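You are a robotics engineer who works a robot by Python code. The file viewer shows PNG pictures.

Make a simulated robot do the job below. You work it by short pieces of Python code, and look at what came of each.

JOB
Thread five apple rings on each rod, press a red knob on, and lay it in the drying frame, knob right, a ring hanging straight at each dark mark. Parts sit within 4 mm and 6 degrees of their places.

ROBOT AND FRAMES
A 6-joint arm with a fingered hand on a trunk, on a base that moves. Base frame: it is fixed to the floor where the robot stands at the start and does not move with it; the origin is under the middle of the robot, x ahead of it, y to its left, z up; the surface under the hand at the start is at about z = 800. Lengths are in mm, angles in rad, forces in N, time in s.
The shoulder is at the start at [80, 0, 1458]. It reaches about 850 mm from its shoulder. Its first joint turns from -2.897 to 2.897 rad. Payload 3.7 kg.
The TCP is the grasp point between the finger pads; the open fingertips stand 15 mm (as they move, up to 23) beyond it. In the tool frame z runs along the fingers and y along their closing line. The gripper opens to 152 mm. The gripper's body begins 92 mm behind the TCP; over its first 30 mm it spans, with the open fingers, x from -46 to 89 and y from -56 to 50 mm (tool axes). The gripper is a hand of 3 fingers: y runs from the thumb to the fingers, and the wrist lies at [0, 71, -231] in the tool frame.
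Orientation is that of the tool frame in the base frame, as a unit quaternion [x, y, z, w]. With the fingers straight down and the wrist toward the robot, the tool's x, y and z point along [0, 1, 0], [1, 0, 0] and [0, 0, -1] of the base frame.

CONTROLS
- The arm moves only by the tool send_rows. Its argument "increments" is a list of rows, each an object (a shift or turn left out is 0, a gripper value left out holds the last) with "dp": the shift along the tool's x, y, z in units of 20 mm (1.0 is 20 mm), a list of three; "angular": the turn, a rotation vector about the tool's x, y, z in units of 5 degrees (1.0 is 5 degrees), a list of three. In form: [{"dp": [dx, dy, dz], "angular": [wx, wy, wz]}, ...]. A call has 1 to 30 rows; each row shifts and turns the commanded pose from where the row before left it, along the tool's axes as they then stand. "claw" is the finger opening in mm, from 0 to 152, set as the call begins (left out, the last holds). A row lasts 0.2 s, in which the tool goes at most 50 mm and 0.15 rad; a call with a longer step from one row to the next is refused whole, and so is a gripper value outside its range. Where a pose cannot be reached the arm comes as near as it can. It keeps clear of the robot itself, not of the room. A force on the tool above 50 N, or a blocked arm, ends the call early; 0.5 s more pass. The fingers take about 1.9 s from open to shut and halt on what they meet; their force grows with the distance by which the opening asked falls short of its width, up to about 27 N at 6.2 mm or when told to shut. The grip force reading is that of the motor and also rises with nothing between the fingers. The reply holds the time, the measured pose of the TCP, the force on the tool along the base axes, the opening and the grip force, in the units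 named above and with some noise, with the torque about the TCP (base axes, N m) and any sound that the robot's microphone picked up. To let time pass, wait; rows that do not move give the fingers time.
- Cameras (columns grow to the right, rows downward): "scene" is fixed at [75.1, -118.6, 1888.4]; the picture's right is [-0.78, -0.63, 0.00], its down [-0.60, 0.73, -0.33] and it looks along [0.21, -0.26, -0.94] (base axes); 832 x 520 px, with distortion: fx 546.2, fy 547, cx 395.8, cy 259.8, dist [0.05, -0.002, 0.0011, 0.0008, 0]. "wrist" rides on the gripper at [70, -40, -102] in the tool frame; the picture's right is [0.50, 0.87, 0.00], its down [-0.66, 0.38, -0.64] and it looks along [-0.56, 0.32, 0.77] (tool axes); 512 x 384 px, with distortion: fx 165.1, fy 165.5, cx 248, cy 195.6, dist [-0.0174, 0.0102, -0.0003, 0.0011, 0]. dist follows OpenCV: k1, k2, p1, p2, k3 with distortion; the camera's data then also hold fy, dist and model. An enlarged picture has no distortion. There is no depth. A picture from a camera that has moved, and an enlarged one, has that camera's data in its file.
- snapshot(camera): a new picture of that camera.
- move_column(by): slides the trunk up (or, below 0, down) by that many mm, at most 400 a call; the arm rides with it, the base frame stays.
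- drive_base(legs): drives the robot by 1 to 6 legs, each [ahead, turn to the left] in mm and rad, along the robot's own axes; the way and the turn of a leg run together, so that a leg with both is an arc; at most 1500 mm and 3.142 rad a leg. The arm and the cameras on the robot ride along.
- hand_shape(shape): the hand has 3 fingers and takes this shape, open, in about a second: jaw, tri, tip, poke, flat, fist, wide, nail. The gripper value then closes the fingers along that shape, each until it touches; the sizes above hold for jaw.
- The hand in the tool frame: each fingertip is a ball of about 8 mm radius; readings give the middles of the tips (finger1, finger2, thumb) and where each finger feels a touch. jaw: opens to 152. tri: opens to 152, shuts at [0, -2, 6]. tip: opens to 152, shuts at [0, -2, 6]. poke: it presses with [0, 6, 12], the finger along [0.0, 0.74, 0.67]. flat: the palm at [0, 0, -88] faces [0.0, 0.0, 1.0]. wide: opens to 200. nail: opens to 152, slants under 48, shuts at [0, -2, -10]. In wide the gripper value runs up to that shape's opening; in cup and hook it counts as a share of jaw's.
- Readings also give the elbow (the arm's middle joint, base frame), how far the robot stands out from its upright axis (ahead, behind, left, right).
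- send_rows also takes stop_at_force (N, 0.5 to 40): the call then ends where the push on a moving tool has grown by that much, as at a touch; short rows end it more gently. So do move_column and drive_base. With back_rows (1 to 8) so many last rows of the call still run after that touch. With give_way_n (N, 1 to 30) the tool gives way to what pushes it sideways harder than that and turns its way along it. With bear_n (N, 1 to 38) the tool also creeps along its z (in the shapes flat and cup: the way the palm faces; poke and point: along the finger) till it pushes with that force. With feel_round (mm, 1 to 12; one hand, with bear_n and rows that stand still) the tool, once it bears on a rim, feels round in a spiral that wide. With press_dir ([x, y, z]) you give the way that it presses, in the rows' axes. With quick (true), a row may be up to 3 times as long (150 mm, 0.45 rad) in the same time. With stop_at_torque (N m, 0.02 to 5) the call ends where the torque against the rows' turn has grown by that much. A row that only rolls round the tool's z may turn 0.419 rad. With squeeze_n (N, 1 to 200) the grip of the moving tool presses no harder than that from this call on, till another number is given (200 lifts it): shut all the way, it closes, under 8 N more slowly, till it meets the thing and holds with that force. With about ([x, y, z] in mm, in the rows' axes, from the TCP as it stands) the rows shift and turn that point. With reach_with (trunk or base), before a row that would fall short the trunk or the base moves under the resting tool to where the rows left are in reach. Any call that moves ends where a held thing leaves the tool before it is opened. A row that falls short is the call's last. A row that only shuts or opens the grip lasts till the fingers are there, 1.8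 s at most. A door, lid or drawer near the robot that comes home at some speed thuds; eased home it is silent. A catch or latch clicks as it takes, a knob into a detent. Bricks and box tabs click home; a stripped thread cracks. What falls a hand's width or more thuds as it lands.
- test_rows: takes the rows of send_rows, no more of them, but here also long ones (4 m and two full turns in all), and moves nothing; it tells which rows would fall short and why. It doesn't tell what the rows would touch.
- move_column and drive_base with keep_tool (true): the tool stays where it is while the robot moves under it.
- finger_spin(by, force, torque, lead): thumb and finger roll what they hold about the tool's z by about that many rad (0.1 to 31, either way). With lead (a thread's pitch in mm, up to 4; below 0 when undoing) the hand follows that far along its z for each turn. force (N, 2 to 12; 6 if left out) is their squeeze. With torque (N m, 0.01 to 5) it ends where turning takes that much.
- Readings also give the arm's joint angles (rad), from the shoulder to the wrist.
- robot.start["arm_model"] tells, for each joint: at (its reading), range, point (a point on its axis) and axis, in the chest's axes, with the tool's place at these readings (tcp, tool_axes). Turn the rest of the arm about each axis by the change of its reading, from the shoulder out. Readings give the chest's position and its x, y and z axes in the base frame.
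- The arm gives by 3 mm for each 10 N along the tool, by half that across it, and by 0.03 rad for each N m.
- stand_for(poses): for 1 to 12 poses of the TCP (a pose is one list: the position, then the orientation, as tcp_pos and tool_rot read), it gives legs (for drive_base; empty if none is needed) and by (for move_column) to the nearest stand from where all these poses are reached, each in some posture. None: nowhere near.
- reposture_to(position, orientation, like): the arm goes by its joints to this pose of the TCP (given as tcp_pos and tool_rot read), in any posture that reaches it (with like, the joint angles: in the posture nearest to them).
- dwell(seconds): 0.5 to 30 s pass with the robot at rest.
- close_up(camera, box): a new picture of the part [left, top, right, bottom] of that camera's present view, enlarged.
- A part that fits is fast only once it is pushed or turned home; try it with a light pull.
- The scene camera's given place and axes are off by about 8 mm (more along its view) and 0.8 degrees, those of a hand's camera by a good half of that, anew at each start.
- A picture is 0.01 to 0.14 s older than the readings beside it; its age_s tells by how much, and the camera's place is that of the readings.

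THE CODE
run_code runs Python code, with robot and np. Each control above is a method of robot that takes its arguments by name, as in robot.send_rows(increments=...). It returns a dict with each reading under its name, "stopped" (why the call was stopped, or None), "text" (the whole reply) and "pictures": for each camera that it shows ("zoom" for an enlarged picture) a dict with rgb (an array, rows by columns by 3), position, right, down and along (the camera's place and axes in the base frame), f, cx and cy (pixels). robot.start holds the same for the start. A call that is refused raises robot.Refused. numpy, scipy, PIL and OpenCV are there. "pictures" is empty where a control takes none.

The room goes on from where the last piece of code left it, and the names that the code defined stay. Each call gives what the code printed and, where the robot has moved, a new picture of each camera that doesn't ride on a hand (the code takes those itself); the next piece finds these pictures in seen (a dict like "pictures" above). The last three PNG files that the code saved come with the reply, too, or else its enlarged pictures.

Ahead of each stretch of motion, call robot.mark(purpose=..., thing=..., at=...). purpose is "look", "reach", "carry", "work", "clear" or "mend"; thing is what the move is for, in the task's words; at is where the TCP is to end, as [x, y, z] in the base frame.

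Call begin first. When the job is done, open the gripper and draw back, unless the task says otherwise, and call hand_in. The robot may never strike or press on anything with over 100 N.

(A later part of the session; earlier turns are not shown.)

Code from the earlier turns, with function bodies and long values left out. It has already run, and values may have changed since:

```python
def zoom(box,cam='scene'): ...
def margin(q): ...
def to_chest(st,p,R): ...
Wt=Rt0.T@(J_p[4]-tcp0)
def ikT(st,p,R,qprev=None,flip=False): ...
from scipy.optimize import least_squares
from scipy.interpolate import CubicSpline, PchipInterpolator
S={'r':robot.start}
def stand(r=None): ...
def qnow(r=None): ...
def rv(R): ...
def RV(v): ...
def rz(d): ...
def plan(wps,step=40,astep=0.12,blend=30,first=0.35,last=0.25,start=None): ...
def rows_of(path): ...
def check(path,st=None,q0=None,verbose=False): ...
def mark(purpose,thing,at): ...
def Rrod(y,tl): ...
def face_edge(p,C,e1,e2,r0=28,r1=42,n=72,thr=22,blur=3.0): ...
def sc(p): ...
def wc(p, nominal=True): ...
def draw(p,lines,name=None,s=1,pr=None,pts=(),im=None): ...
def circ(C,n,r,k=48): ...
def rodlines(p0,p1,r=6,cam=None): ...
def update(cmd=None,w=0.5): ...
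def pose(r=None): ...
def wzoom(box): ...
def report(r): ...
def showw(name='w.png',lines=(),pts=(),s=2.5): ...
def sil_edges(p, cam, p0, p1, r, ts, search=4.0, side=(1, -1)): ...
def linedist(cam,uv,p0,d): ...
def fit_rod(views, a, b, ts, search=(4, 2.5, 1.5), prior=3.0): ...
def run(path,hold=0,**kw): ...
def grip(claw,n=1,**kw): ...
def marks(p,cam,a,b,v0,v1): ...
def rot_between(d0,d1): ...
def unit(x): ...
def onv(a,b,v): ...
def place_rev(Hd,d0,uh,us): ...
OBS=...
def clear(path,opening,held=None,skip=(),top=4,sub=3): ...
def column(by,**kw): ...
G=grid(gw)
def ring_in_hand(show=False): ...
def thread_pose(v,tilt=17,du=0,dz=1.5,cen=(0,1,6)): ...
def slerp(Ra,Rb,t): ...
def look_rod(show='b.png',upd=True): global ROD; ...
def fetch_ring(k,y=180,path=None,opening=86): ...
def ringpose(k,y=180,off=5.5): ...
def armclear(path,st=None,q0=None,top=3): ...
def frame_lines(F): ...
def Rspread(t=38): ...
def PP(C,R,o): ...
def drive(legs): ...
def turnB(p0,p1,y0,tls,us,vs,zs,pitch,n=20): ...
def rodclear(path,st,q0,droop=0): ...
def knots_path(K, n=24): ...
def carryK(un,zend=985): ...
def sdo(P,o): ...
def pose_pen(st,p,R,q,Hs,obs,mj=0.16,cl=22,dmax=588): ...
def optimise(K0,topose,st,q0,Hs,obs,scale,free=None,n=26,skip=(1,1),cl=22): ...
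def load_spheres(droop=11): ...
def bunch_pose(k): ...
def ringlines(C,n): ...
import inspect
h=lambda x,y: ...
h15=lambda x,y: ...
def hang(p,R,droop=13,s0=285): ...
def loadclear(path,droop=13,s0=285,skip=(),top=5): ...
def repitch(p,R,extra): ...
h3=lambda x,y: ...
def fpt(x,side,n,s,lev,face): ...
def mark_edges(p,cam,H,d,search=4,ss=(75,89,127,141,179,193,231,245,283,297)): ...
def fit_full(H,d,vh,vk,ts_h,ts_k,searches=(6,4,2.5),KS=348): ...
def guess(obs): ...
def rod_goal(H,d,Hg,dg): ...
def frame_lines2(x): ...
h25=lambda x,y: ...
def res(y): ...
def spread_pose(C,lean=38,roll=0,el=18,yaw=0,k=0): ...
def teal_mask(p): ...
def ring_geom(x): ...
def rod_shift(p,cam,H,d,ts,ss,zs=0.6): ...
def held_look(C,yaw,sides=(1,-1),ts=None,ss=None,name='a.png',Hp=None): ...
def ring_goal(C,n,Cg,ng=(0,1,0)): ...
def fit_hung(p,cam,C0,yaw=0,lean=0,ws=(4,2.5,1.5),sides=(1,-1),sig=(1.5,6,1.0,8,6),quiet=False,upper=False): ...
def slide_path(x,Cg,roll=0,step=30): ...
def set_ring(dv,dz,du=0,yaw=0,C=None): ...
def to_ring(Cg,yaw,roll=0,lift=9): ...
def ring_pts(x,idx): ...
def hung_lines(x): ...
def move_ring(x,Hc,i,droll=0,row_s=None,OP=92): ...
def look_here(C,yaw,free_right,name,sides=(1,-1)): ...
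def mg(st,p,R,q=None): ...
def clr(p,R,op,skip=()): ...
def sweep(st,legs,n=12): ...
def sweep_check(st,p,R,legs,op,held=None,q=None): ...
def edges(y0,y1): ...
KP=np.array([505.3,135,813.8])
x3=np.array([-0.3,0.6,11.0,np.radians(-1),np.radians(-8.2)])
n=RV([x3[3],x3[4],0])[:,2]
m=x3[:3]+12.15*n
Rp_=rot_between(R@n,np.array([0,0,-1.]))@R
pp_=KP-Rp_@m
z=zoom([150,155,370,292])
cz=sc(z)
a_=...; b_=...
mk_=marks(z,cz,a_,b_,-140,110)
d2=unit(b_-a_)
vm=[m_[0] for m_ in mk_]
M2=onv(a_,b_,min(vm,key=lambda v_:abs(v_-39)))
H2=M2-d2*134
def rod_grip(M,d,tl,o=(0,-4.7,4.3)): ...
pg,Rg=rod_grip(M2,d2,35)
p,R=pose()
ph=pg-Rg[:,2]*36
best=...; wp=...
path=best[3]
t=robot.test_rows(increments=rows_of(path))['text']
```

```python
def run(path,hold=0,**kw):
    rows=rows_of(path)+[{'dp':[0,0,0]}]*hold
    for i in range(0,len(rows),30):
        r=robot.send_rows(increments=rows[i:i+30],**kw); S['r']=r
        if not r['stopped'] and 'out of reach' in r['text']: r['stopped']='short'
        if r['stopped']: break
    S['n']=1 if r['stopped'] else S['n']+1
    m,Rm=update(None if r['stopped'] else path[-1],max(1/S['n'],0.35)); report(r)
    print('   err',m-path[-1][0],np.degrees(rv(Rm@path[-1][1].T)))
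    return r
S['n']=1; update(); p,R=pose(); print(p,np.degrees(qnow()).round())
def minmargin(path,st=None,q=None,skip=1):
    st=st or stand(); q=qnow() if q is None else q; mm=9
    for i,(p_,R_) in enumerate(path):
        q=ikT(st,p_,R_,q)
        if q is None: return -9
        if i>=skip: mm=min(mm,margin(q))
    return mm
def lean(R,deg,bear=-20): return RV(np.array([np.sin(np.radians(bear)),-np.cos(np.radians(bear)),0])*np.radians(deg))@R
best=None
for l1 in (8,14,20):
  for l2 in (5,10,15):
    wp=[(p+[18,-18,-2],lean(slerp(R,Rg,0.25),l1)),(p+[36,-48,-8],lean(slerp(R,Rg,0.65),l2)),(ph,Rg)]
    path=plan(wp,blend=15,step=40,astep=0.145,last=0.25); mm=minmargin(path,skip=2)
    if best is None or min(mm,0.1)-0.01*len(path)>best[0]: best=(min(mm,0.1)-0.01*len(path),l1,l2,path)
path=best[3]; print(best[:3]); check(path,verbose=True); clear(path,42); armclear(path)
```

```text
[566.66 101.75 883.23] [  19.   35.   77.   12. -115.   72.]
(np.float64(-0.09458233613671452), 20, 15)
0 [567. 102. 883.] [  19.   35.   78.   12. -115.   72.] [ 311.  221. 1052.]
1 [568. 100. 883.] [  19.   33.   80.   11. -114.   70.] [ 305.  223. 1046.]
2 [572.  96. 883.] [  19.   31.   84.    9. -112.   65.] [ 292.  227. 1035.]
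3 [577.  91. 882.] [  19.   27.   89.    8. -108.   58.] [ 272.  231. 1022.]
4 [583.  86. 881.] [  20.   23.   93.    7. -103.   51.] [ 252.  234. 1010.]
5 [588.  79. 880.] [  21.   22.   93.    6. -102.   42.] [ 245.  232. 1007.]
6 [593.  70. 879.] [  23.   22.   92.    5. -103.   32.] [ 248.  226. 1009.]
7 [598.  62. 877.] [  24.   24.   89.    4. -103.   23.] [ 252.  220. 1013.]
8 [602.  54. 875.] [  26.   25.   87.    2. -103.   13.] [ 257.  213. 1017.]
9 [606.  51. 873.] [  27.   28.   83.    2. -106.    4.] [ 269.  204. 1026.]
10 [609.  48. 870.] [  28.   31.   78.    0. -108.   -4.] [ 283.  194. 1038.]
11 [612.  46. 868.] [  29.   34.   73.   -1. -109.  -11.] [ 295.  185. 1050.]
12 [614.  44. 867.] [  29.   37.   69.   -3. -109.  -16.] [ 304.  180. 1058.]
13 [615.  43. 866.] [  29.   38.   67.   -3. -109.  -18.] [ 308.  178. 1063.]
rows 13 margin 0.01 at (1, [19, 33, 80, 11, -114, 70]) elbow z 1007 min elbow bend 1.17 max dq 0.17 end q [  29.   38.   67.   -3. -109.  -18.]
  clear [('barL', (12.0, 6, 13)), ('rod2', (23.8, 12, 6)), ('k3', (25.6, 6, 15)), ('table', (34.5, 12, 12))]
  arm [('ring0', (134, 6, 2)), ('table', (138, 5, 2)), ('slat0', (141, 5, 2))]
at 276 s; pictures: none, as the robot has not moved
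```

```python
wp=[(p+[18,-18,2],lean(slerp(R,Rg,0.25),20)),(p+[36,-48,-4],lean(slerp(R,Rg,0.65),15)),(ph,Rg)]
path=plan(wp,blend=15,step=40,astep=0.145,last=0.25); check(path)
mark('reach','second rod',pg); r=run(path,hold=1)
wz=wzoom([100,110,400,335]); cw=wc(wz)
Hw=rod_shift(wz,cw,H2,d2,np.r_[92:124:3,144:176:3,196:228:3],(75,89,127,141,179,193),zs=0.3)
draw(wz,rodlines(Hw+d2*54,Hw+d2*364,6,cw),'a.png',2.5); print(H2)
```

```text
rows 13 margin 0.01 at (1, [19, 33, 80, 11, -115, 70]) elbow z 1007 min elbow bend 1.17 max dq 0.17 end q [  29.   38.   67.   -3. -109.  -18.]
t 279.0 p [615.36  42.93 866.18] z [ 0.56 -0.12 -0.82] y [ 0.81 -0.12  0.57] F [-0.54 -0.01  0.8 ] M [ 0.02 -0.01  0.02] gap 41.6 grip 0.1 stopped None
   err [ 0.74 -0.6  -0.33] [-0.08  0.05 -0.38]
  rod end [655.2 172.3 826.5] n 61 23 inl 0.79
[654.99 171.36 826.49]
at 279 s; pictures: scene, a.png
```

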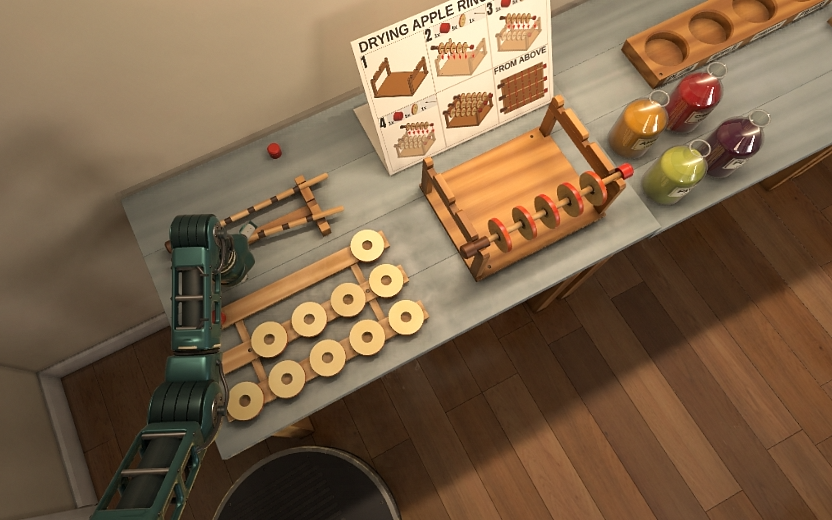

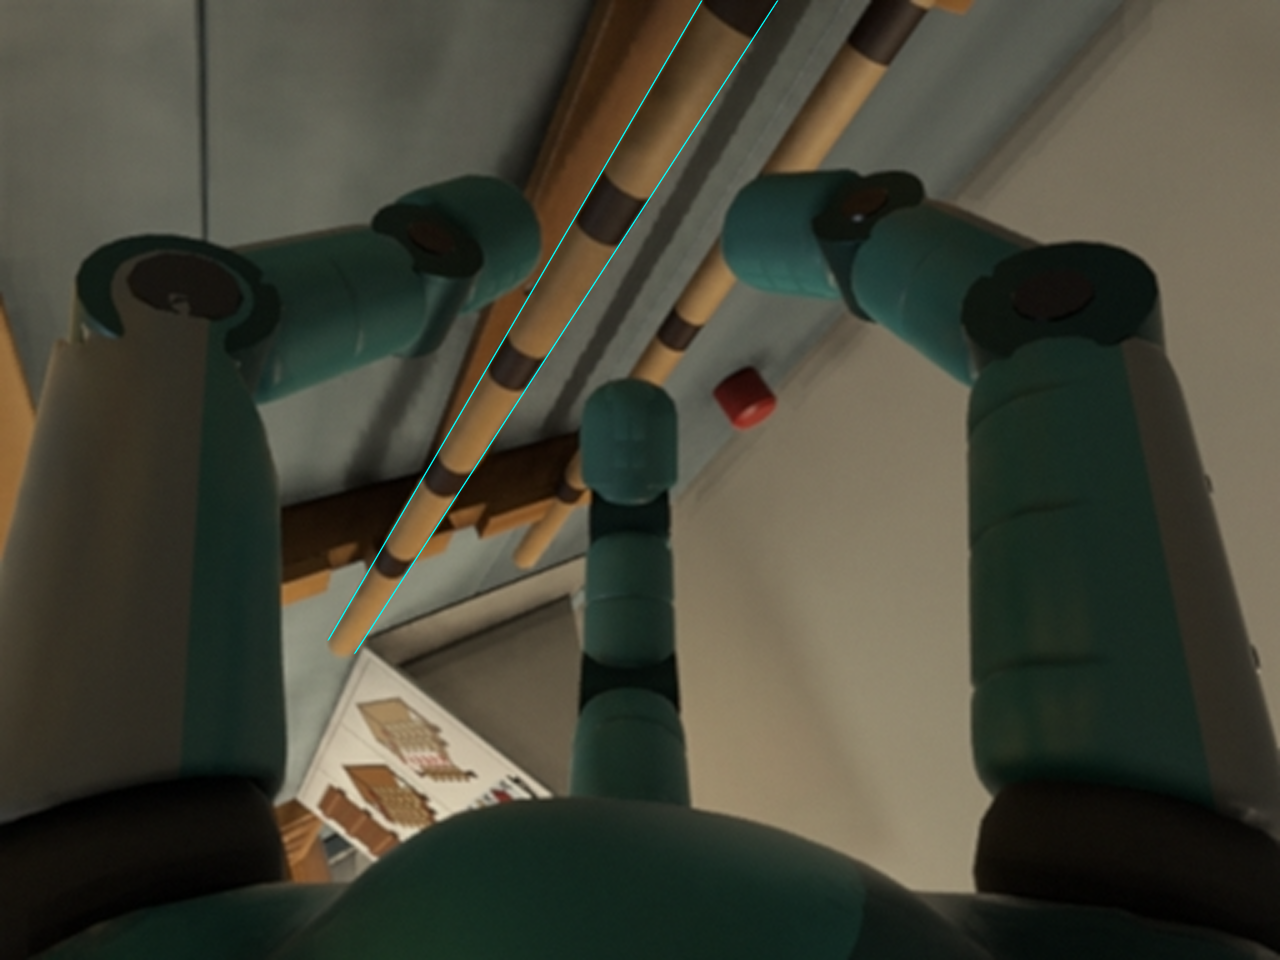

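```python
pg,Rg=rod_grip(Hw+d2*134,d2,35,o=(0,-4.7,4.0))
path=plan([(pg,Rg)],step=14,first=0.6,last=0.25); clear(path,42); check(path)
r=run(path,stop_at_force=4)
if not r['stopped']:
    r=grip(16,squeeze_n=12); print(r['touch'])
    wz=wzoom([100,110,400,335]); cw=wc(wz)
    Hw=rod_shift(wz,cw,Hw,d2,np.r_[92:110:3,160:176:3,196:228:3],(75,89,179,193),zs=0.5)
    draw(wz,rodlines(Hw+d2*54,Hw+d2*364,6,cw),'a.png',2.5); p,R=pose(); print(R.T@(Hw+d2*134-p))
```

```text
clear [('rod2', (3.8, 4, 6)), ('table', (4.8, 4, 12)), ('strip', (5.4, 4, 12)), ('rod3', (19.6, 4, 0))]
rows 5 margin 0.14 at (1, [29, 38, 65, -3, -107, -17]) elbow z 1063 min elbow bend 0.91 max dq 0.07 end q [ 28.  42.  52.  -3. -99. -17.]
t 280.9 p [635.62  39.62 837.  ] z [ 0.56 -0.12 -0.82] y [ 0.81 -0.11  0.57] F [ 0.37  0.16 -0.5 ] M [0.   0.   0.04] gap 41.6 grip 0.1 stopped None
   err [ 0.14 -1.02  0.93] [-0.2  -0.01  0.15]
t 282.2 p [635.87  39.25 837.62] z [ 0.56 -0.12 -0.82] y [ 0.81 -0.11  0.58] F [1.22 0.2  2.5 ] M [0.01 0.04 0.02] gap 22.2 grip 12.4 stopped None
   mean force: [0.42, 0.08, 0.97] | touch: [[8.2, -1.5, 2.7], [-8.1, -0.4, 2.8], [-0.1, -12.4, 6.0]]
   tips [[7.1, 4.9, 2.8], [-8.8, 5.3, 1.6], [0.1, -18.1, 5.6]]
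[[8.2, -1.5, 2.7], [-8.1, -0.4, 2.8], [-0.1, -12.4, 6.0]]
  rod end [655.3 171.8 825.6] n 41 15 inl 0.64
[ 0.28 -5.89  5.42]
at 282 s; pictures: scene, a.png
```

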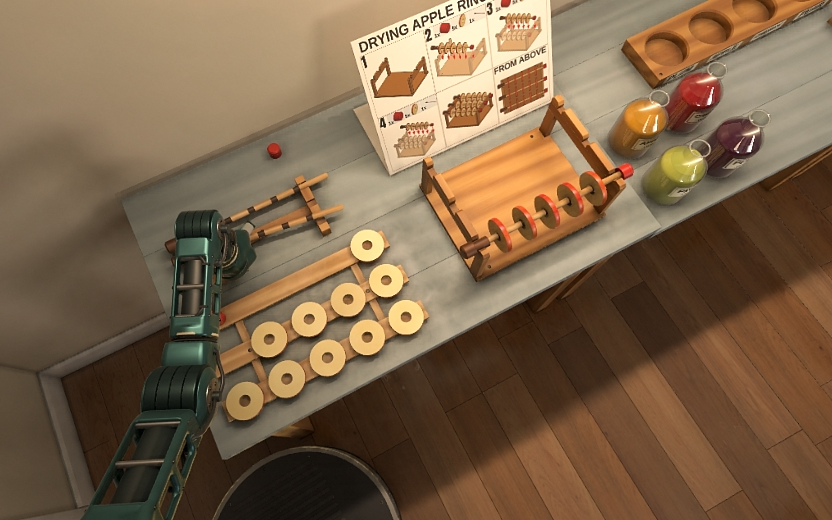

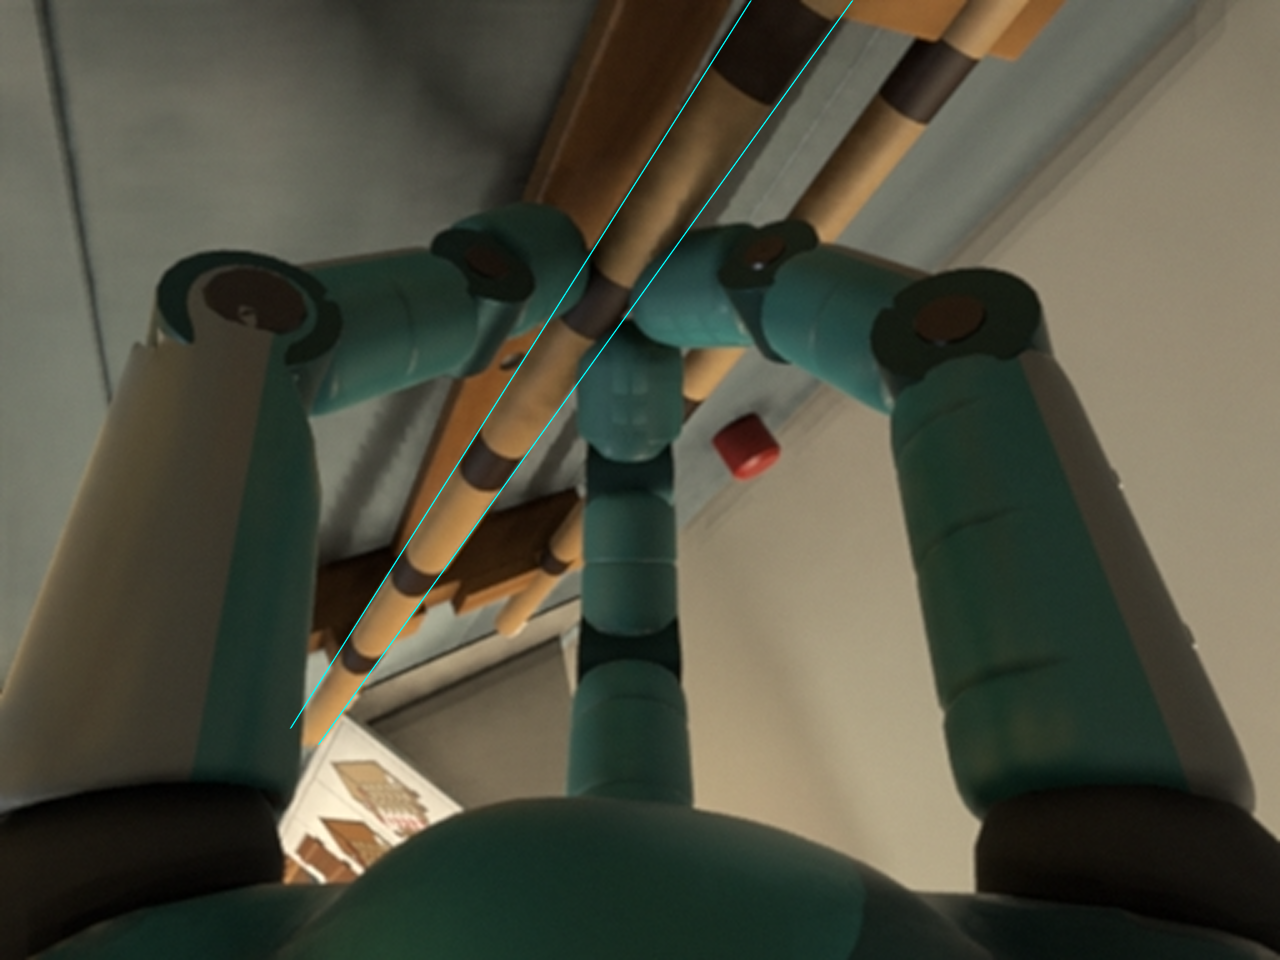

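```python
p,R=pose(); RHT=(R.T@(Hw-p),R.T@d2); print(RHT)
def turn5(p0,p1,y0,tls,zs,us,ls=(0,0,0,0,0),n=16):
    w=[]
    for t in np.linspace(0,1,n+1):
        I=lambda a:float(PchipInterpolator(np.linspace(0,1,len(a)),a)(t))
        p=np.array(p0,float)*(1-t)+np.array(p1,float)*t+[I(us),0,I(zs)]
        w.append((p,Rrod(y0+(-180-y0)*t,I(tls))))
    return w
def heldrod_clear(path,RHT,skip=('rod2','h2'),top=4,dz=0):
    best={}
    for i,(p,R) in enumerate(path):
        H=p+R@RHT[0]; d=R@RHT[1]; ss=np.linspace(0,364,50); P=H+np.outer(ss,d)+[0,0,dz]; rr=np.where(ss<24,14,np.where(ss<54,10.5,6))
        for n,o in OBS.items():
            if n in skip: continue
            dd=sdo(P,o)-rr; j=np.argmin(dd)
            if n not in best or dd[j]<best[n][0]: best[n]=(round(float(dd[j])),i,int(ss[j]))
    print('  rod',sorted(best.items(),key=lambda x:x[1][0])[:top])
y0=-9.2; res_=[]
for tls in ([42,52,40,8,0],[42,50,46,16,0],[42,56,50,20,0],[44,58,56,28,0],[42,50,34,4,0]):
  for us in ([0,-5,-18,-15,0],[0,5,0,0,0],[0,10,15,10,0],[0,-15,-35,-25,0]):
    w=turn5(p+[-4,0,33],[592,15,868],y0,tls,[0,8,10,10,0],us)
    path=plan([(p+[0,0,12],R)]+w,blend=10,step=36,astep=0.13,first=0.2,last=0.3); res_.append((round(float(minmargin(path)),2),len(path),tls,us,path))
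res_.sort(key=lambda x:-x[0]); print([x[:4] for x in res_[:8]])
path=res_[0][4]; check(path); clear(path,22,skip=('rod2','h2')); heldrod_clear(path[3:],RHT); armclear(path)
```

```text
(array([134.28,  -5.32,   5.18]), array([-1., -0.,  0.]))
[(0.23, 31, [44, 58, 56, 28, 0], [0, -15, -35, -25, 0]), (0.22, 30, [42, 52, 40, 8, 0], [0, -5, -18, -15, 0]), (0.22, 30, [42, 52, 40, 8, 0], [0, 5, 0, 0, 0]), (0.22, 31, [42, 56, 50, 20, 0], [0, -5, -18, -15, 0]), (0.22, 31, [42, 56, 50, 20, 0], [0, -15, -35, -25, 0]), (0.22, 30, [42, 50, 34, 4, 0], [0, -5, -18, -15, 0]), (0.22, 30, [42, 50, 34, 4, 0], [0, 5, 0, 0, 0]), (0.21, 30, [42, 52, 40, 8, 0], [0, -15, -35, -25, 0])]
rows 30 margin 0.23 at (2, [29, 39, 62, -2, -102, -18]) elbow z 1013 min elbow bend 0.57 max dq 0.17 end q [ 35.  39.  66.  21. -70. 147.]
  clear [('strip', (4.3, 0, 12)), ('barL', (9.0, 11, 15)), ('table', (11.5, 0, 12)), ('rod3', (24.3, 0, 0))]
  rod [('h3', (10, 2, 0)), ('rod3', (18, 2, 0)), ('barR', (20, 27, 0)), ('barL', (23, 0, 52))]
  arm [('ring0', (135, 8, 3)), ('slat0', (143, 8, 2)), ('table', (144, 8, 2))]
at 282 s; pictures: none, as the robot has not moved
```

```python
w=turn5(p+[-4,0,36],[592,15,868],y0,[42,52,40,8,0],[0,16,16,10,0],[0,-5,-18,-15,0])
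path=plan([(p+[0,0,14],R)]+w,blend=10,step=36,astep=0.135,first=0.2,last=0.3); check(path); clear(path[1:],22,skip=('rod2','h2')); heldrod_clear(path[3:],RHT); print(minmargin(path))
mark('carry','second rod',[596,11,835])
r=run(path[:3],stop_at_force=6); print(r['fingertips'])
ok=(not r['stopped']) and all(t_ is not None for t_ in r['touch']) and r['finger_gap']>19
if ok:
    r=run(plan(w[1:],blend=10,step=36,astep=0.135,first=0.5,last=0.3),hold=1); print(r['fingertips'])
    p,R=pose(); Hd=p+R@RHT[0]; d0=R@RHT[1]
    Zs=[zoom([130,225,270,315]),zoom([235,175,375,265])]; vw=[(z_,sc(z_)) for z_ in Zs]+[(w_,wc(w_)) for w_ in [wzoom([100,110,400,335])]]
    a_,b_=fit_rod(vw,Hd,Hd+d0*364,np.r_[58:112:3,160:355:3],search=(6,3,1.5),prior=6)
    print(Hd,Hd+d0*364,[marks(*v_,a_,b_,-70,190) for v_ in vw])
    draw(vw[2][0],rodlines(a_,b_,6,vw[2][1]),'a.png',2); draw(Zs[0],rodlines(a_,b_,6,vw[0][1]),'b.png',1.3)
```

```text
rows 28 margin 0.21 at (3, [30, 35, 71, 1, -103, -15]) elbow z 1028 min elbow bend 0.74 max dq 0.17 end q [ 35.  39.  66.  21. -70. 147.]
  clear [('strip', (11.1, 0, 12)), ('table', (18.6, 0, 12)), ('barL', (25.1, 8, 15)), ('rod3', (26.3, 0, 0))]
  rod [('h3', (16, 1, 0)), ('barR', (20, 25, 0)), ('rod3', (24, 1, 0)), ('barL', (27, 25, 230))]
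0.2051947051945855
t 283.6 p [633.7   39.13 860.86] z [ 0.61 -0.11 -0.79] y [ 0.78 -0.11  0.62] F [-0.22  0.01 -0.3 ] M [-0.04  0.01 -0.01] gap 20.8 grip 12.7 stopped None
   touch: [[6.2, -1.3, 2.5], [-6.0, -0.8, 3.5], [0.7, -13.3, 6.2]]
   err [-1.3  -0.34 -0.53] [ 0.09  0.04 -0.09]
[[6.8, 4.0, 0.8], [-8.1, 2.9, 1.0], [0.2, -17.9, 6.0]]
t 289.3 p [592.65  15.29 867.65] z [-0.    0.01 -1.  ] y [-1.   -0.01  0.  ] F [ 0.18 -0.68 -0.8 ] M [ 0.03 -0.01 -0.03] gap 20.8 grip 11.9 stopped None
   touch: [[6.0, -0.8, 4.6], [-5.4, 0.5, 3.8], [-0.9, -13.4, 6.2]]
   err [ 1.85  0.81 -1.  ] [0.31 0.1  0.43]
[[6.8, 4.0, 0.8], [-6.9, 4.2, 0.8], [0.2, -17.9, 6.0]]
  rod fit [ 602.04 -118.92  859.22] [595.16 245.08 867.54] n [104, 27, 142] inl 0.85
[ 598.97 -118.92  861.73] [597.78 245.08 863.06] [[(4.4, 12.8), (118.6, 13.9), (170.5, 13.9)], [(-38.1, 11.9), (-35.9, 16.2), (4.4, 12.8)], [(14.4, 13.6), (66.1, 13.5), (118.1, 13.3), (170.3, 13.4)]]
at 289 s; pictures: scene, a.png, b.png
```

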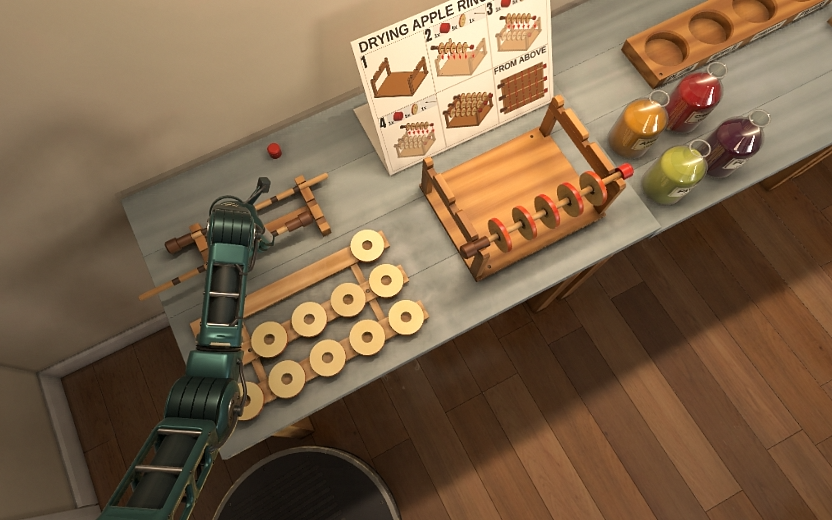

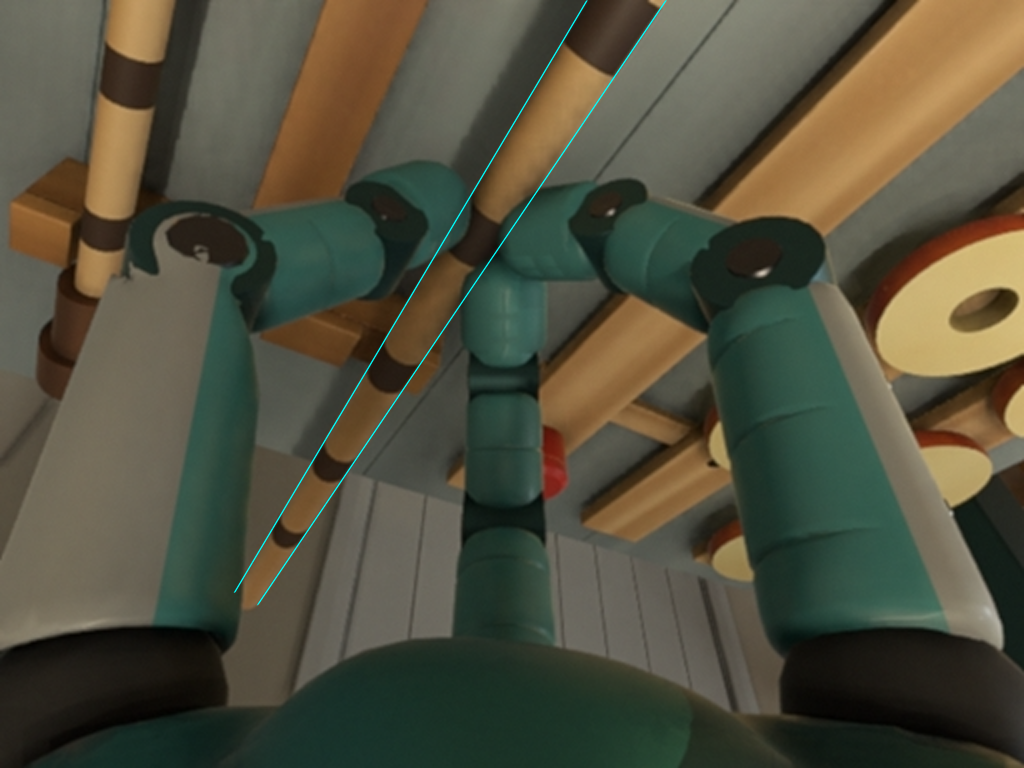

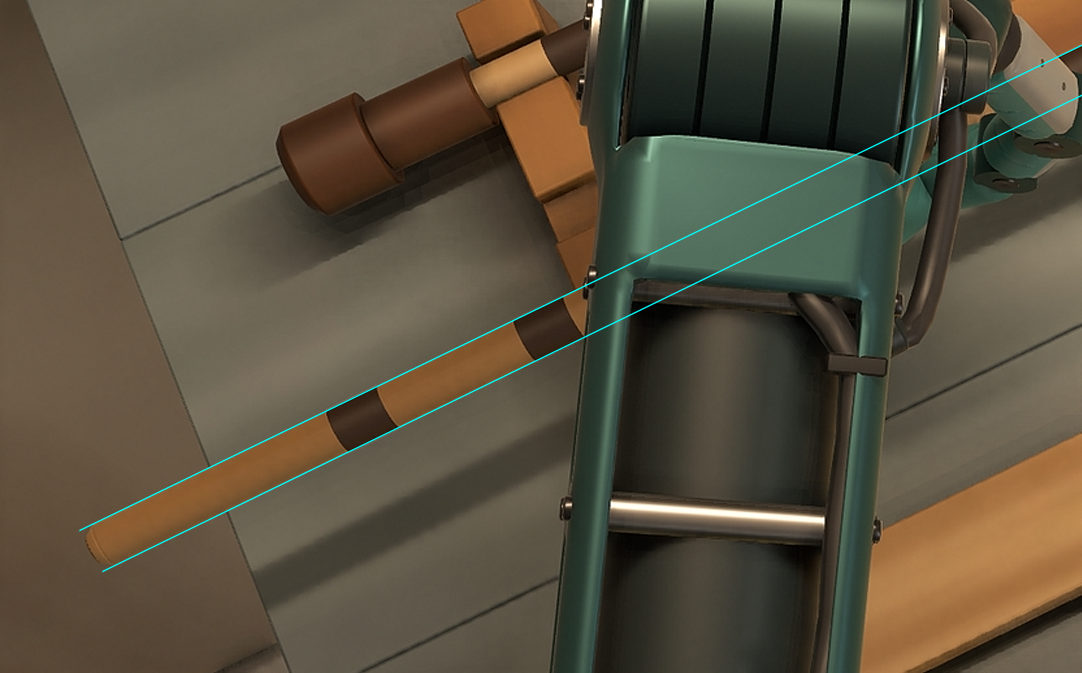

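```python
d0=unit(b_-a_); Hd=onv(a_,b_,-119.7)
p1,R1,H1,d1=place_rev(Hd,d0,600.5,598.3); print(p1,H1,H1+d1*364)
p,R=pose(); RHT=(R.T@(Hd-p),R.T@d0)
path=plan([(p1+[0,1.5,14],R1),(p1+[0,0.6,4],R1)],step=12,blend=6,first=0.6,last=0.4); check(path); clear(path,22,skip=('rod2','h2')); heldrod_clear(path,RHT)
mark('carry','second rod into the front slot',p1)
r=run(path,stop_at_force=3)
if not r['stopped']:
    r=run(plan([(p1+[0,0,-1.0],R1)],step=2.5,first=1,last=0.7),hold=2,stop_at_force=3)
p,R=pose(); Hd=p+R@RHT[0]; d0=R@RHT[1]
Zs=[zoom([130,225,270,315]),zoom([235,175,375,265])]; vw=[(z_,sc(z_)) for z_ in Zs]+[(w_,wc(w_)) for w_ in [wzoom([100,110,400,335])]]
a_,b_=fit_rod(vw,Hd,Hd+d0*364,np.r_[58:112:3,160:355:3],search=(4,2.5,1.5),prior=4)
print([marks(*v_,a_,b_,-70,190) for v_ in vw]); draw(vw[2][0],rodlines(a_,b_,6,vw[2][1]),'a.png',2); draw(Zs[1],rodlines(a_,b_,6,vw[1][1]),'b.png',1.3)
```

```text
[592.29  11.81 828.69] [ 600.5 -122.8  814.8] [596.84 240.46 837.76]
rows 5 margin 0.45 at (1, [35, 39, 64, 22, -70, 146]) elbow z 1068 min elbow bend 0.97 max dq 0.05 end q [ 36.  40.  56.  25. -64. 143.]
  clear [('strip', (15.5, 4, 12)), ('table', (15.7, 4, 0)), ('rod3', (38.4, 4, 15)), ('barL', (41.6, 4, 8))]
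  rod [('barR', (-11, 5, 0)), ('barL', (-3, 5, 222)), ('table', (4, 5, 0)), ('strip', (16, 5, 0))]
t 291.3 p [592.4   12.55 832.43] z [-0.    0.04 -1.  ] y [-1.    0.01  0.  ] F [-0.08  0.18 -0.9 ] M [ 0.06 -0.05 -0.03] gap 20.2 grip 12.1 stopped None
   touch: [[6.3, -1.1, 5.2], [-4.9, 0.4, 4.2], [-0.1, -13.2, 6.5]]
   err [ 0.32  0.38 -0.74] [-0.29  0.05 -0.3 ]
t 292.6 p [592.32  11.66 829.6 ] z [ 0.    0.05 -1.  ] y [-1.  0. -0.] F [-0.37 -0.16  0.4 ] M [-0.01  0.01  0.01] gap 20.5 grip 11.9 stopped stopped in row 4: the force on the tool changed by as much as was asked; the commanded pose now lies on the row's line, as far along as the tool got
   touch: [[5.3, -0.6, 5.9], [-6.2, -0.2, 4.4], [0.5, -13.4, 5.3]] | stopped in row 4: the force on the tool changed by as much as was asked; the commanded pose now lies on the row's line, as far along as the tool got
   err [ 0.03 -0.15  1.91] [ 0.2  -0.2  -0.13]
  rod fit [ 599.72 -122.92  814.31] [597.47 240.26 838.94] n [108, 29, 143] inl 0.84
[[(114.3, 13.9), (166.1, 13.9)], [], [(11.3, 13.6), (63.0, 13.5), (114.7, 13.4), (166.2, 13.1)]]
at 293 s; pictures: scene, a.png, b.png
```

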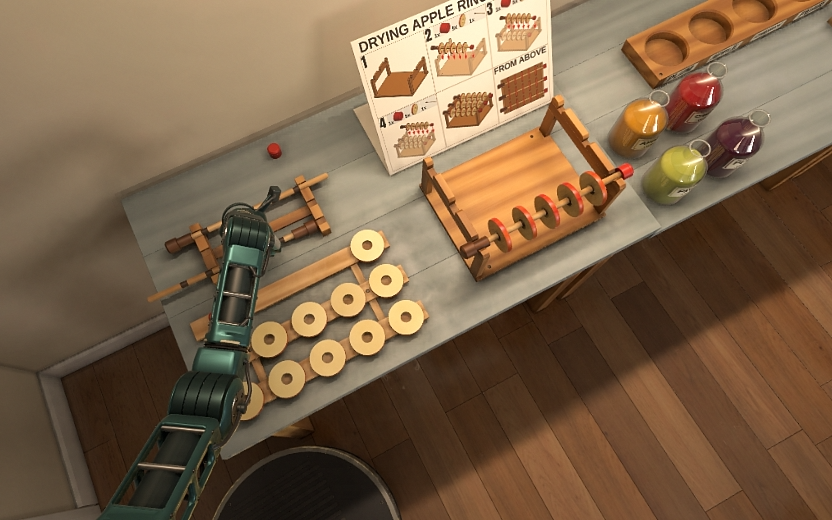

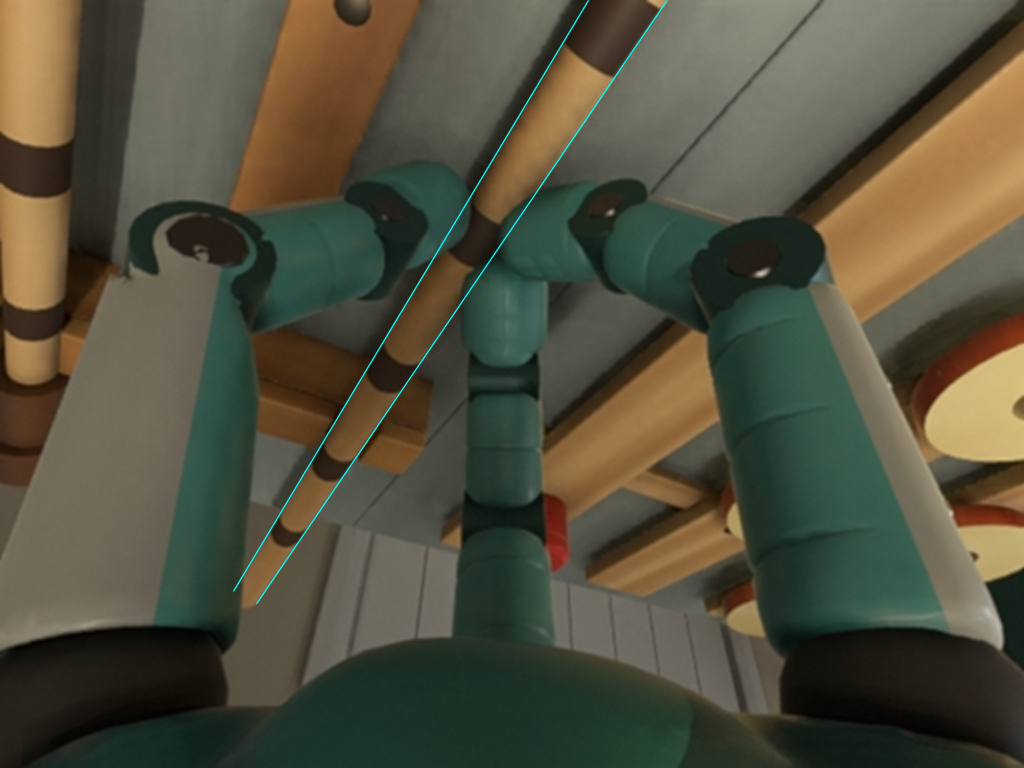

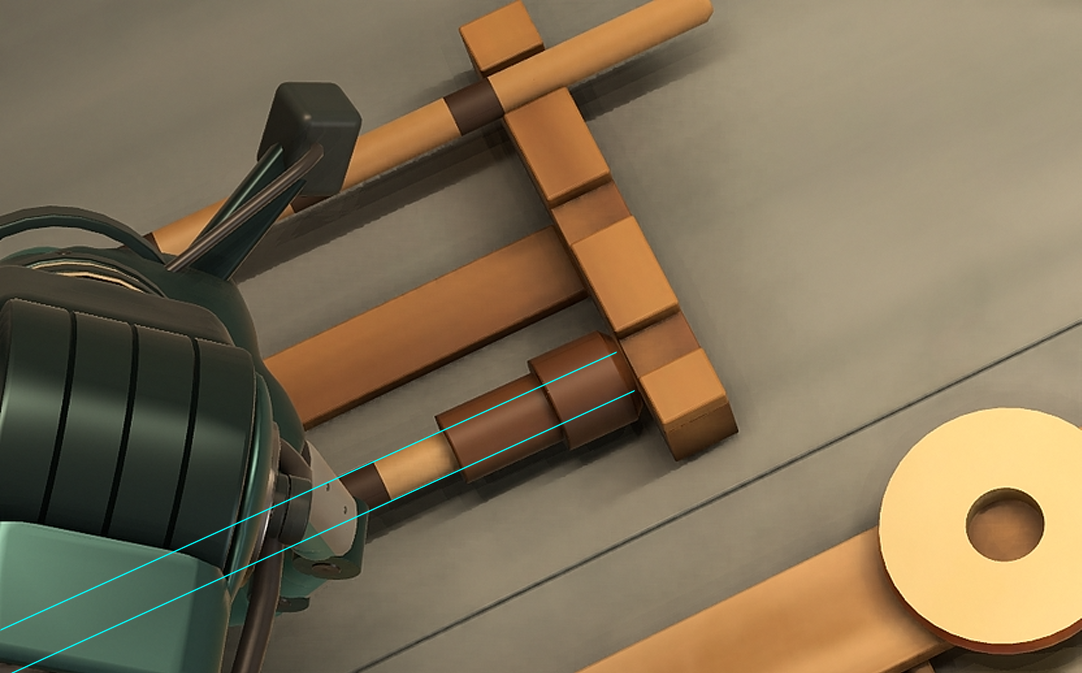

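```python
ROD=(np.array([599.7,-122.9,814.8]),np.array([597.5,240.3,837.8]))
OBS.pop('rod2',None); OBS.pop('h2',None); OBS['work']=('c',*ROD,6)
st=stand(); print(st)
for zc in (1200,1212,1225,1240):
    st_=(*st[:3],zc)
    def dist(p_,R_):
        pc,Rc=to_chest(st_,p_,R_); return round(np.linalg.norm(pc+Rc@Wt-[80,0.3,0.1]))
    print(zc,[(k,mg(st_,*ringpose(k)),dist(*ringpose(k))) for k in (14,9,8,7,6)],[mg(st_,*thread_pose(v_,t_)) for v_,t_ in ((290,12),(254,12),(190,19))],[(y,mg(st_,*ringpose(14,y)),dist(*ringpose(14,y))) for y in (170,160)])
```

```text
(np.float64(15.433869158167886), np.float64(278.14198834913174), np.float64(0.04806824702863789), np.float64(1311.1999999999998))
1200 [(14, 0.51, 600), (9, 0.46, 557), (8, 0.3, 485), (7, 0.22, 419), (6, 0.18, 361)] [0.27, 0.35, 0.52] [(170, 0.67, 591), (160, 0.48, 584)]
1212 [(14, 0.43, 603), (9, 0.49, 560), (8, 0.33, 489), (7, 0.25, 423), (6, 0.22, 366)] [0.23, 0.31, 0.49] [(170, 0.62, 594), (160, 0.5, 587)]
1225 [(14, 0.28, 607), (9, 0.52, 564), (8, 0.36, 493), (7, 0.29, 428), (6, 0.26, 372)] [0.17, 0.26, 0.45] [(170, 0.56, 598), (160, 0.52, 590)]
1240 [(14, None, 611), (9, 0.56, 569), (8, 0.4, 499), (7, 0.33, 434), (6, 0.31, 379)] [0.1, 0.19, 0.4] [(170, 0.46, 602), (160, 0.55, 595)]
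at 293 s; pictures: none, as the robot has not moved
```

```python
p,R=pose(); pe,Re=ringpose(14,164,off=2.5)
ph=pe+[0,0,34+89]
path=plan([(p+[0,0,40],R),(ph,Re)],blend=25,step=42,first=0.4); check(path); clear(path[1:],86,skip=('work',))
mark('clear','second rod',p+[0,0,40]); grip(36)
mark('reach','apple ring',pe); r=run(path,claw=86.)
r=column(-89)
x=look_rod()
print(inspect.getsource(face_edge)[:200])
showw(s=2.5,lines=[circ([G[14][0],G[14][1],823.9],[0,0,1],35)])
```

```text
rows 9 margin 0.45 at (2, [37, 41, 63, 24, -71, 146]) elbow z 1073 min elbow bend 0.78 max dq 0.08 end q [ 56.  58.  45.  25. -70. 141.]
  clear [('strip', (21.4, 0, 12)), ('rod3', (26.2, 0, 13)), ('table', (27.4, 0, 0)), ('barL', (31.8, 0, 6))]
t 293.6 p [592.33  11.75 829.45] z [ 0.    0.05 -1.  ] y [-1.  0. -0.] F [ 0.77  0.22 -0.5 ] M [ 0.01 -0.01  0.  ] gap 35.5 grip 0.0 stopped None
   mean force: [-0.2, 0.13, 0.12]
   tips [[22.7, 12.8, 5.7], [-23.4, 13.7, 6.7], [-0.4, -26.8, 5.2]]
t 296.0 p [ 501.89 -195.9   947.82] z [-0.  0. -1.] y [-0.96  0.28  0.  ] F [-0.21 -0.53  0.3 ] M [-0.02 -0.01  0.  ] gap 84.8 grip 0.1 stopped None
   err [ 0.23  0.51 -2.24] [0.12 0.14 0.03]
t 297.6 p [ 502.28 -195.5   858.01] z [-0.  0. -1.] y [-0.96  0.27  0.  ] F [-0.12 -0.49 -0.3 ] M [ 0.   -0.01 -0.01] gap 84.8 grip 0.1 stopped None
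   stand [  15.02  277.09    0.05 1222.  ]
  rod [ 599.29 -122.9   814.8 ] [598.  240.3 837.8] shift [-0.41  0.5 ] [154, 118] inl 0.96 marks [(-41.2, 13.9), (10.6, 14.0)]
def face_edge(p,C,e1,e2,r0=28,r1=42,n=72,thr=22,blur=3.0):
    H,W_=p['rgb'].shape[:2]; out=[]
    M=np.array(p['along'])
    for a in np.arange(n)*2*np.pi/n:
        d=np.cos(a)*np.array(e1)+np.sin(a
at 298 s; pictures: scene, b.png, w.png
```

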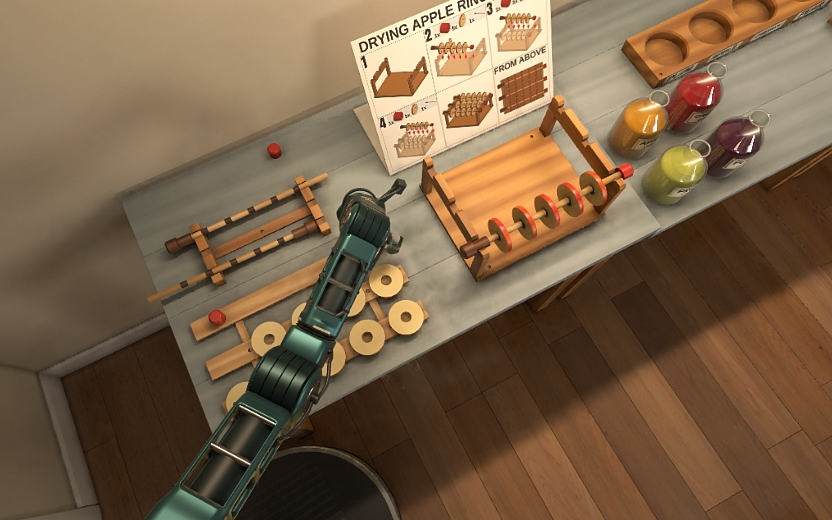

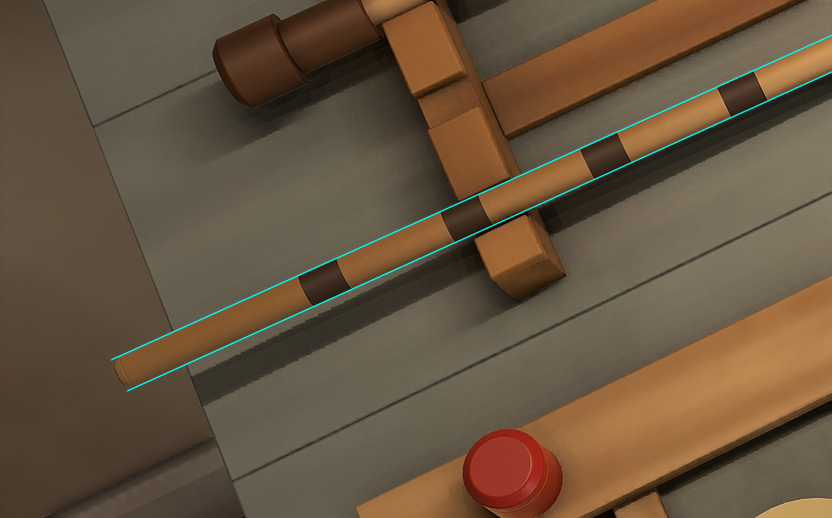

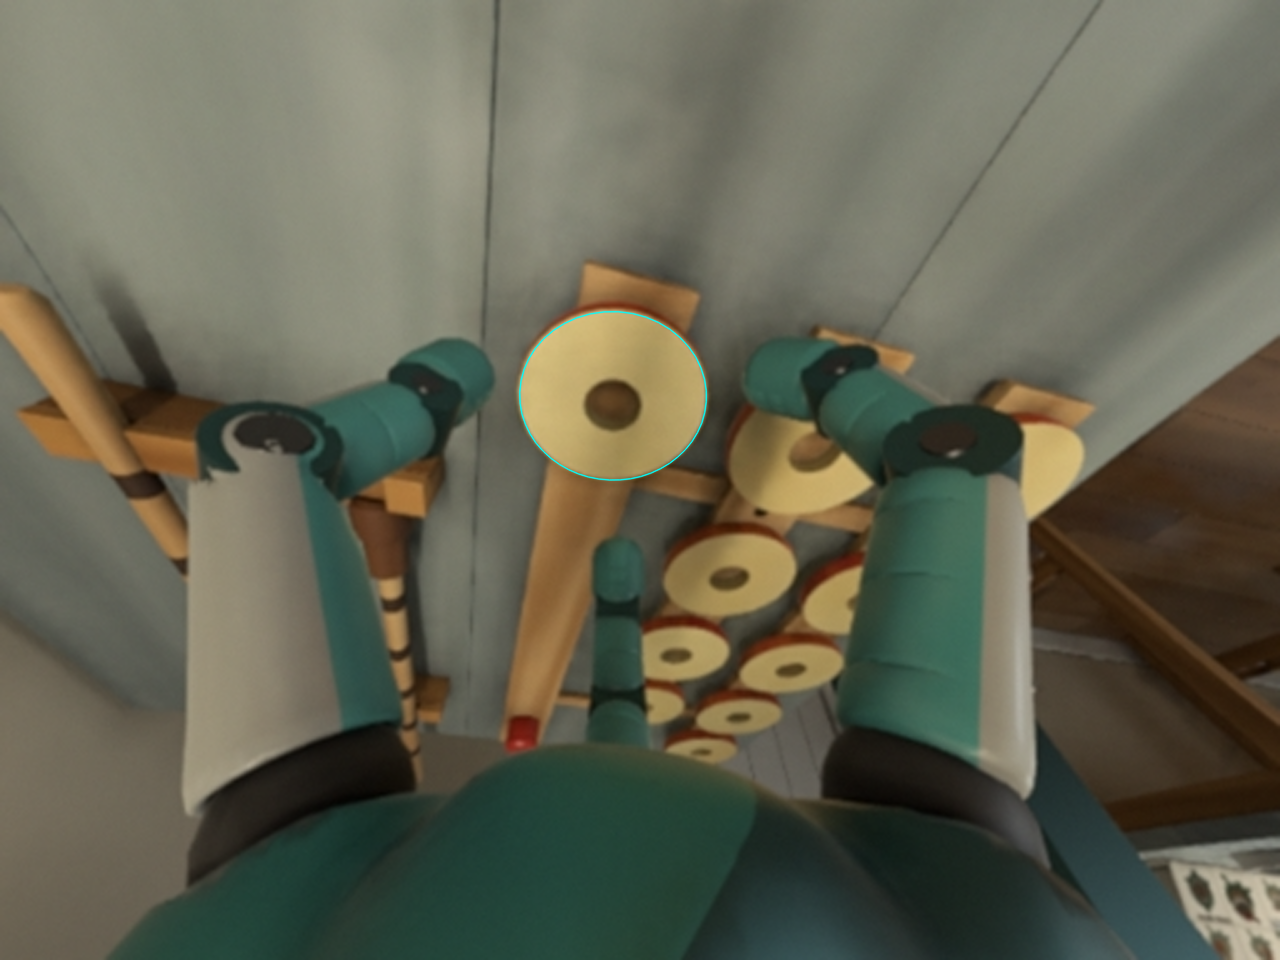

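```python
path=plan([(pe,Re)],step=16,first=0.6,last=0.2); clear(path,86,skip=('ring14',))
cen=fetch_ring(14,path=path); print(S['r']['touch'])
def carry_path(cen,vpre=254):
    p0,R0=pose(); pe,Re=thread_pose(vpre,tilt=12,cen=cen,dz=0.3)
    w=[(p0+[0,0,30],R0)]
    if p0[1]<60: w.append((np.array([(min(p0[0],490)+480)/2,90,888]),slerp(R0,Re,0.2)))
    w+=[(np.array([488,220,890]),slerp(R0,Re,0.55)),(pe+[-16,26,16],slerp(R0,Re,0.95)),(pe,Re)]
    return plan(w,blend=30,step=42,astep=0.13)
path=carry_path(cen); check(path); clear(path[1:],66,'ring'); armclear(path)
```

```text
clear [('slat2', (-3.7, 3, 6)), ('table', (9.3, 3, 0)), ('ring9', (14.4, 3, 0)), ('slat1', (18.3, 3, 1))]
t 298.7 p [ 502.36 -195.9   827.14] z [ 0.  0. -1.] y [-0.96  0.28 -0.  ] F [-0.34 -0.47  6.5 ] M [0.35 0.13 0.06] gap 85.1 grip 0.1 stopped None
   touch: [-, [-44.8, 27.7, 16.4], -]
   err [1.58 0.51 4.38] [ 0.17 -0.27  0.01]
t 299.8 p [ 502.68 -195.34  827.7 ] z [ 0.    0.01 -1.  ] y [-0.96  0.28 -0.  ] F [-0.66  1.02  5.4 ] M [ 0.24  0.12 -0.01] gap 66.0 grip 6.4 stopped None
   mean force: [0.0, 1.64, 5.96] | touch: [[29.2, 15.9, 6.0], [-36.5, 21.8, 11.4], [-0.5, -32.4, 6.0]]
   tips [[34.3, 19.6, 6.4], [-38.6, 23.1, 4.5], [-0.4, -38.8, 6.2]]
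  ring in hand [-3.05  2.6   8.08] tilt [0.25 0.71] n 72 36 inl 0.81
[[29.2, 15.9, 6.0], [-36.5, 21.8, 11.4], [-0.5, -32.4, 6.0]]
rows 20 margin 0.21 at (10, [11, 23, 119, -17, -103, 157]) elbow z 916 min elbow bend 0.64 max dq 0.29 end q [-21.  35.  54. -61. -76. 157.]
  clear [('slat2', (12.8, 0, 6)), ('work', (15.4, 15, 12)), ('ring9', (18.1, 0, 25)), ('table', (25.2, 0, 0))]
  arm [('ring0', (55, 8, 2)), ('table', (56, 10, 2)), ('slat0', (62, 8, 2))]
at 300 s; pictures: scene, 504_zoom.png
```

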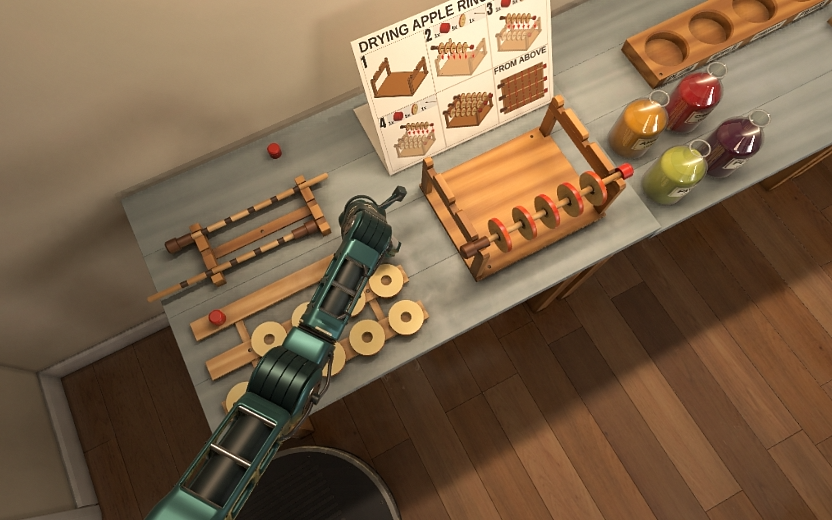

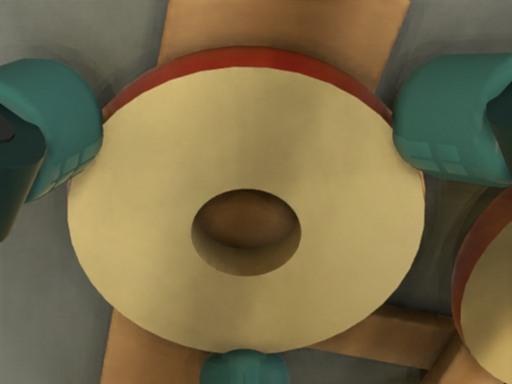

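```python
p,R=pose(); mark('carry','apple ring',thread_pose(254,12)[0])
r=run(plan([(p+[0,0,16],R)],step=8,first=0.4,last=0.6),hold=1); print(r['fingertips'])
c,n=ring_in_hand(show=True); cen=c+n
```

```text
t 301.1 p [ 502.19 -195.23  843.1 ] z [ 0. -0. -1.] y [-0.96  0.28 -0.  ] F [-0.71  0.13 -0.3 ] M [ 0.02  0.01 -0.01] gap 64.4 grip 5.1 stopped None
   touch: [[29.1, 16.1, 6.5], [-32.8, 20.3, 6.5], [0.4, -33.6, 6.2]]
   err [-1.39  0.32 -1.72] [-0.41  0.03 -0.02]
[[34.3, 19.6, 6.4], [-39.2, 22.5, 5.0], [-0.4, -38.8, 6.2]]
  ring in hand [-2.71  2.44  8.43] tilt [-0.58  0.94] n 72 36 inl 0.81
at 301 s; pictures: scene, a.png
```

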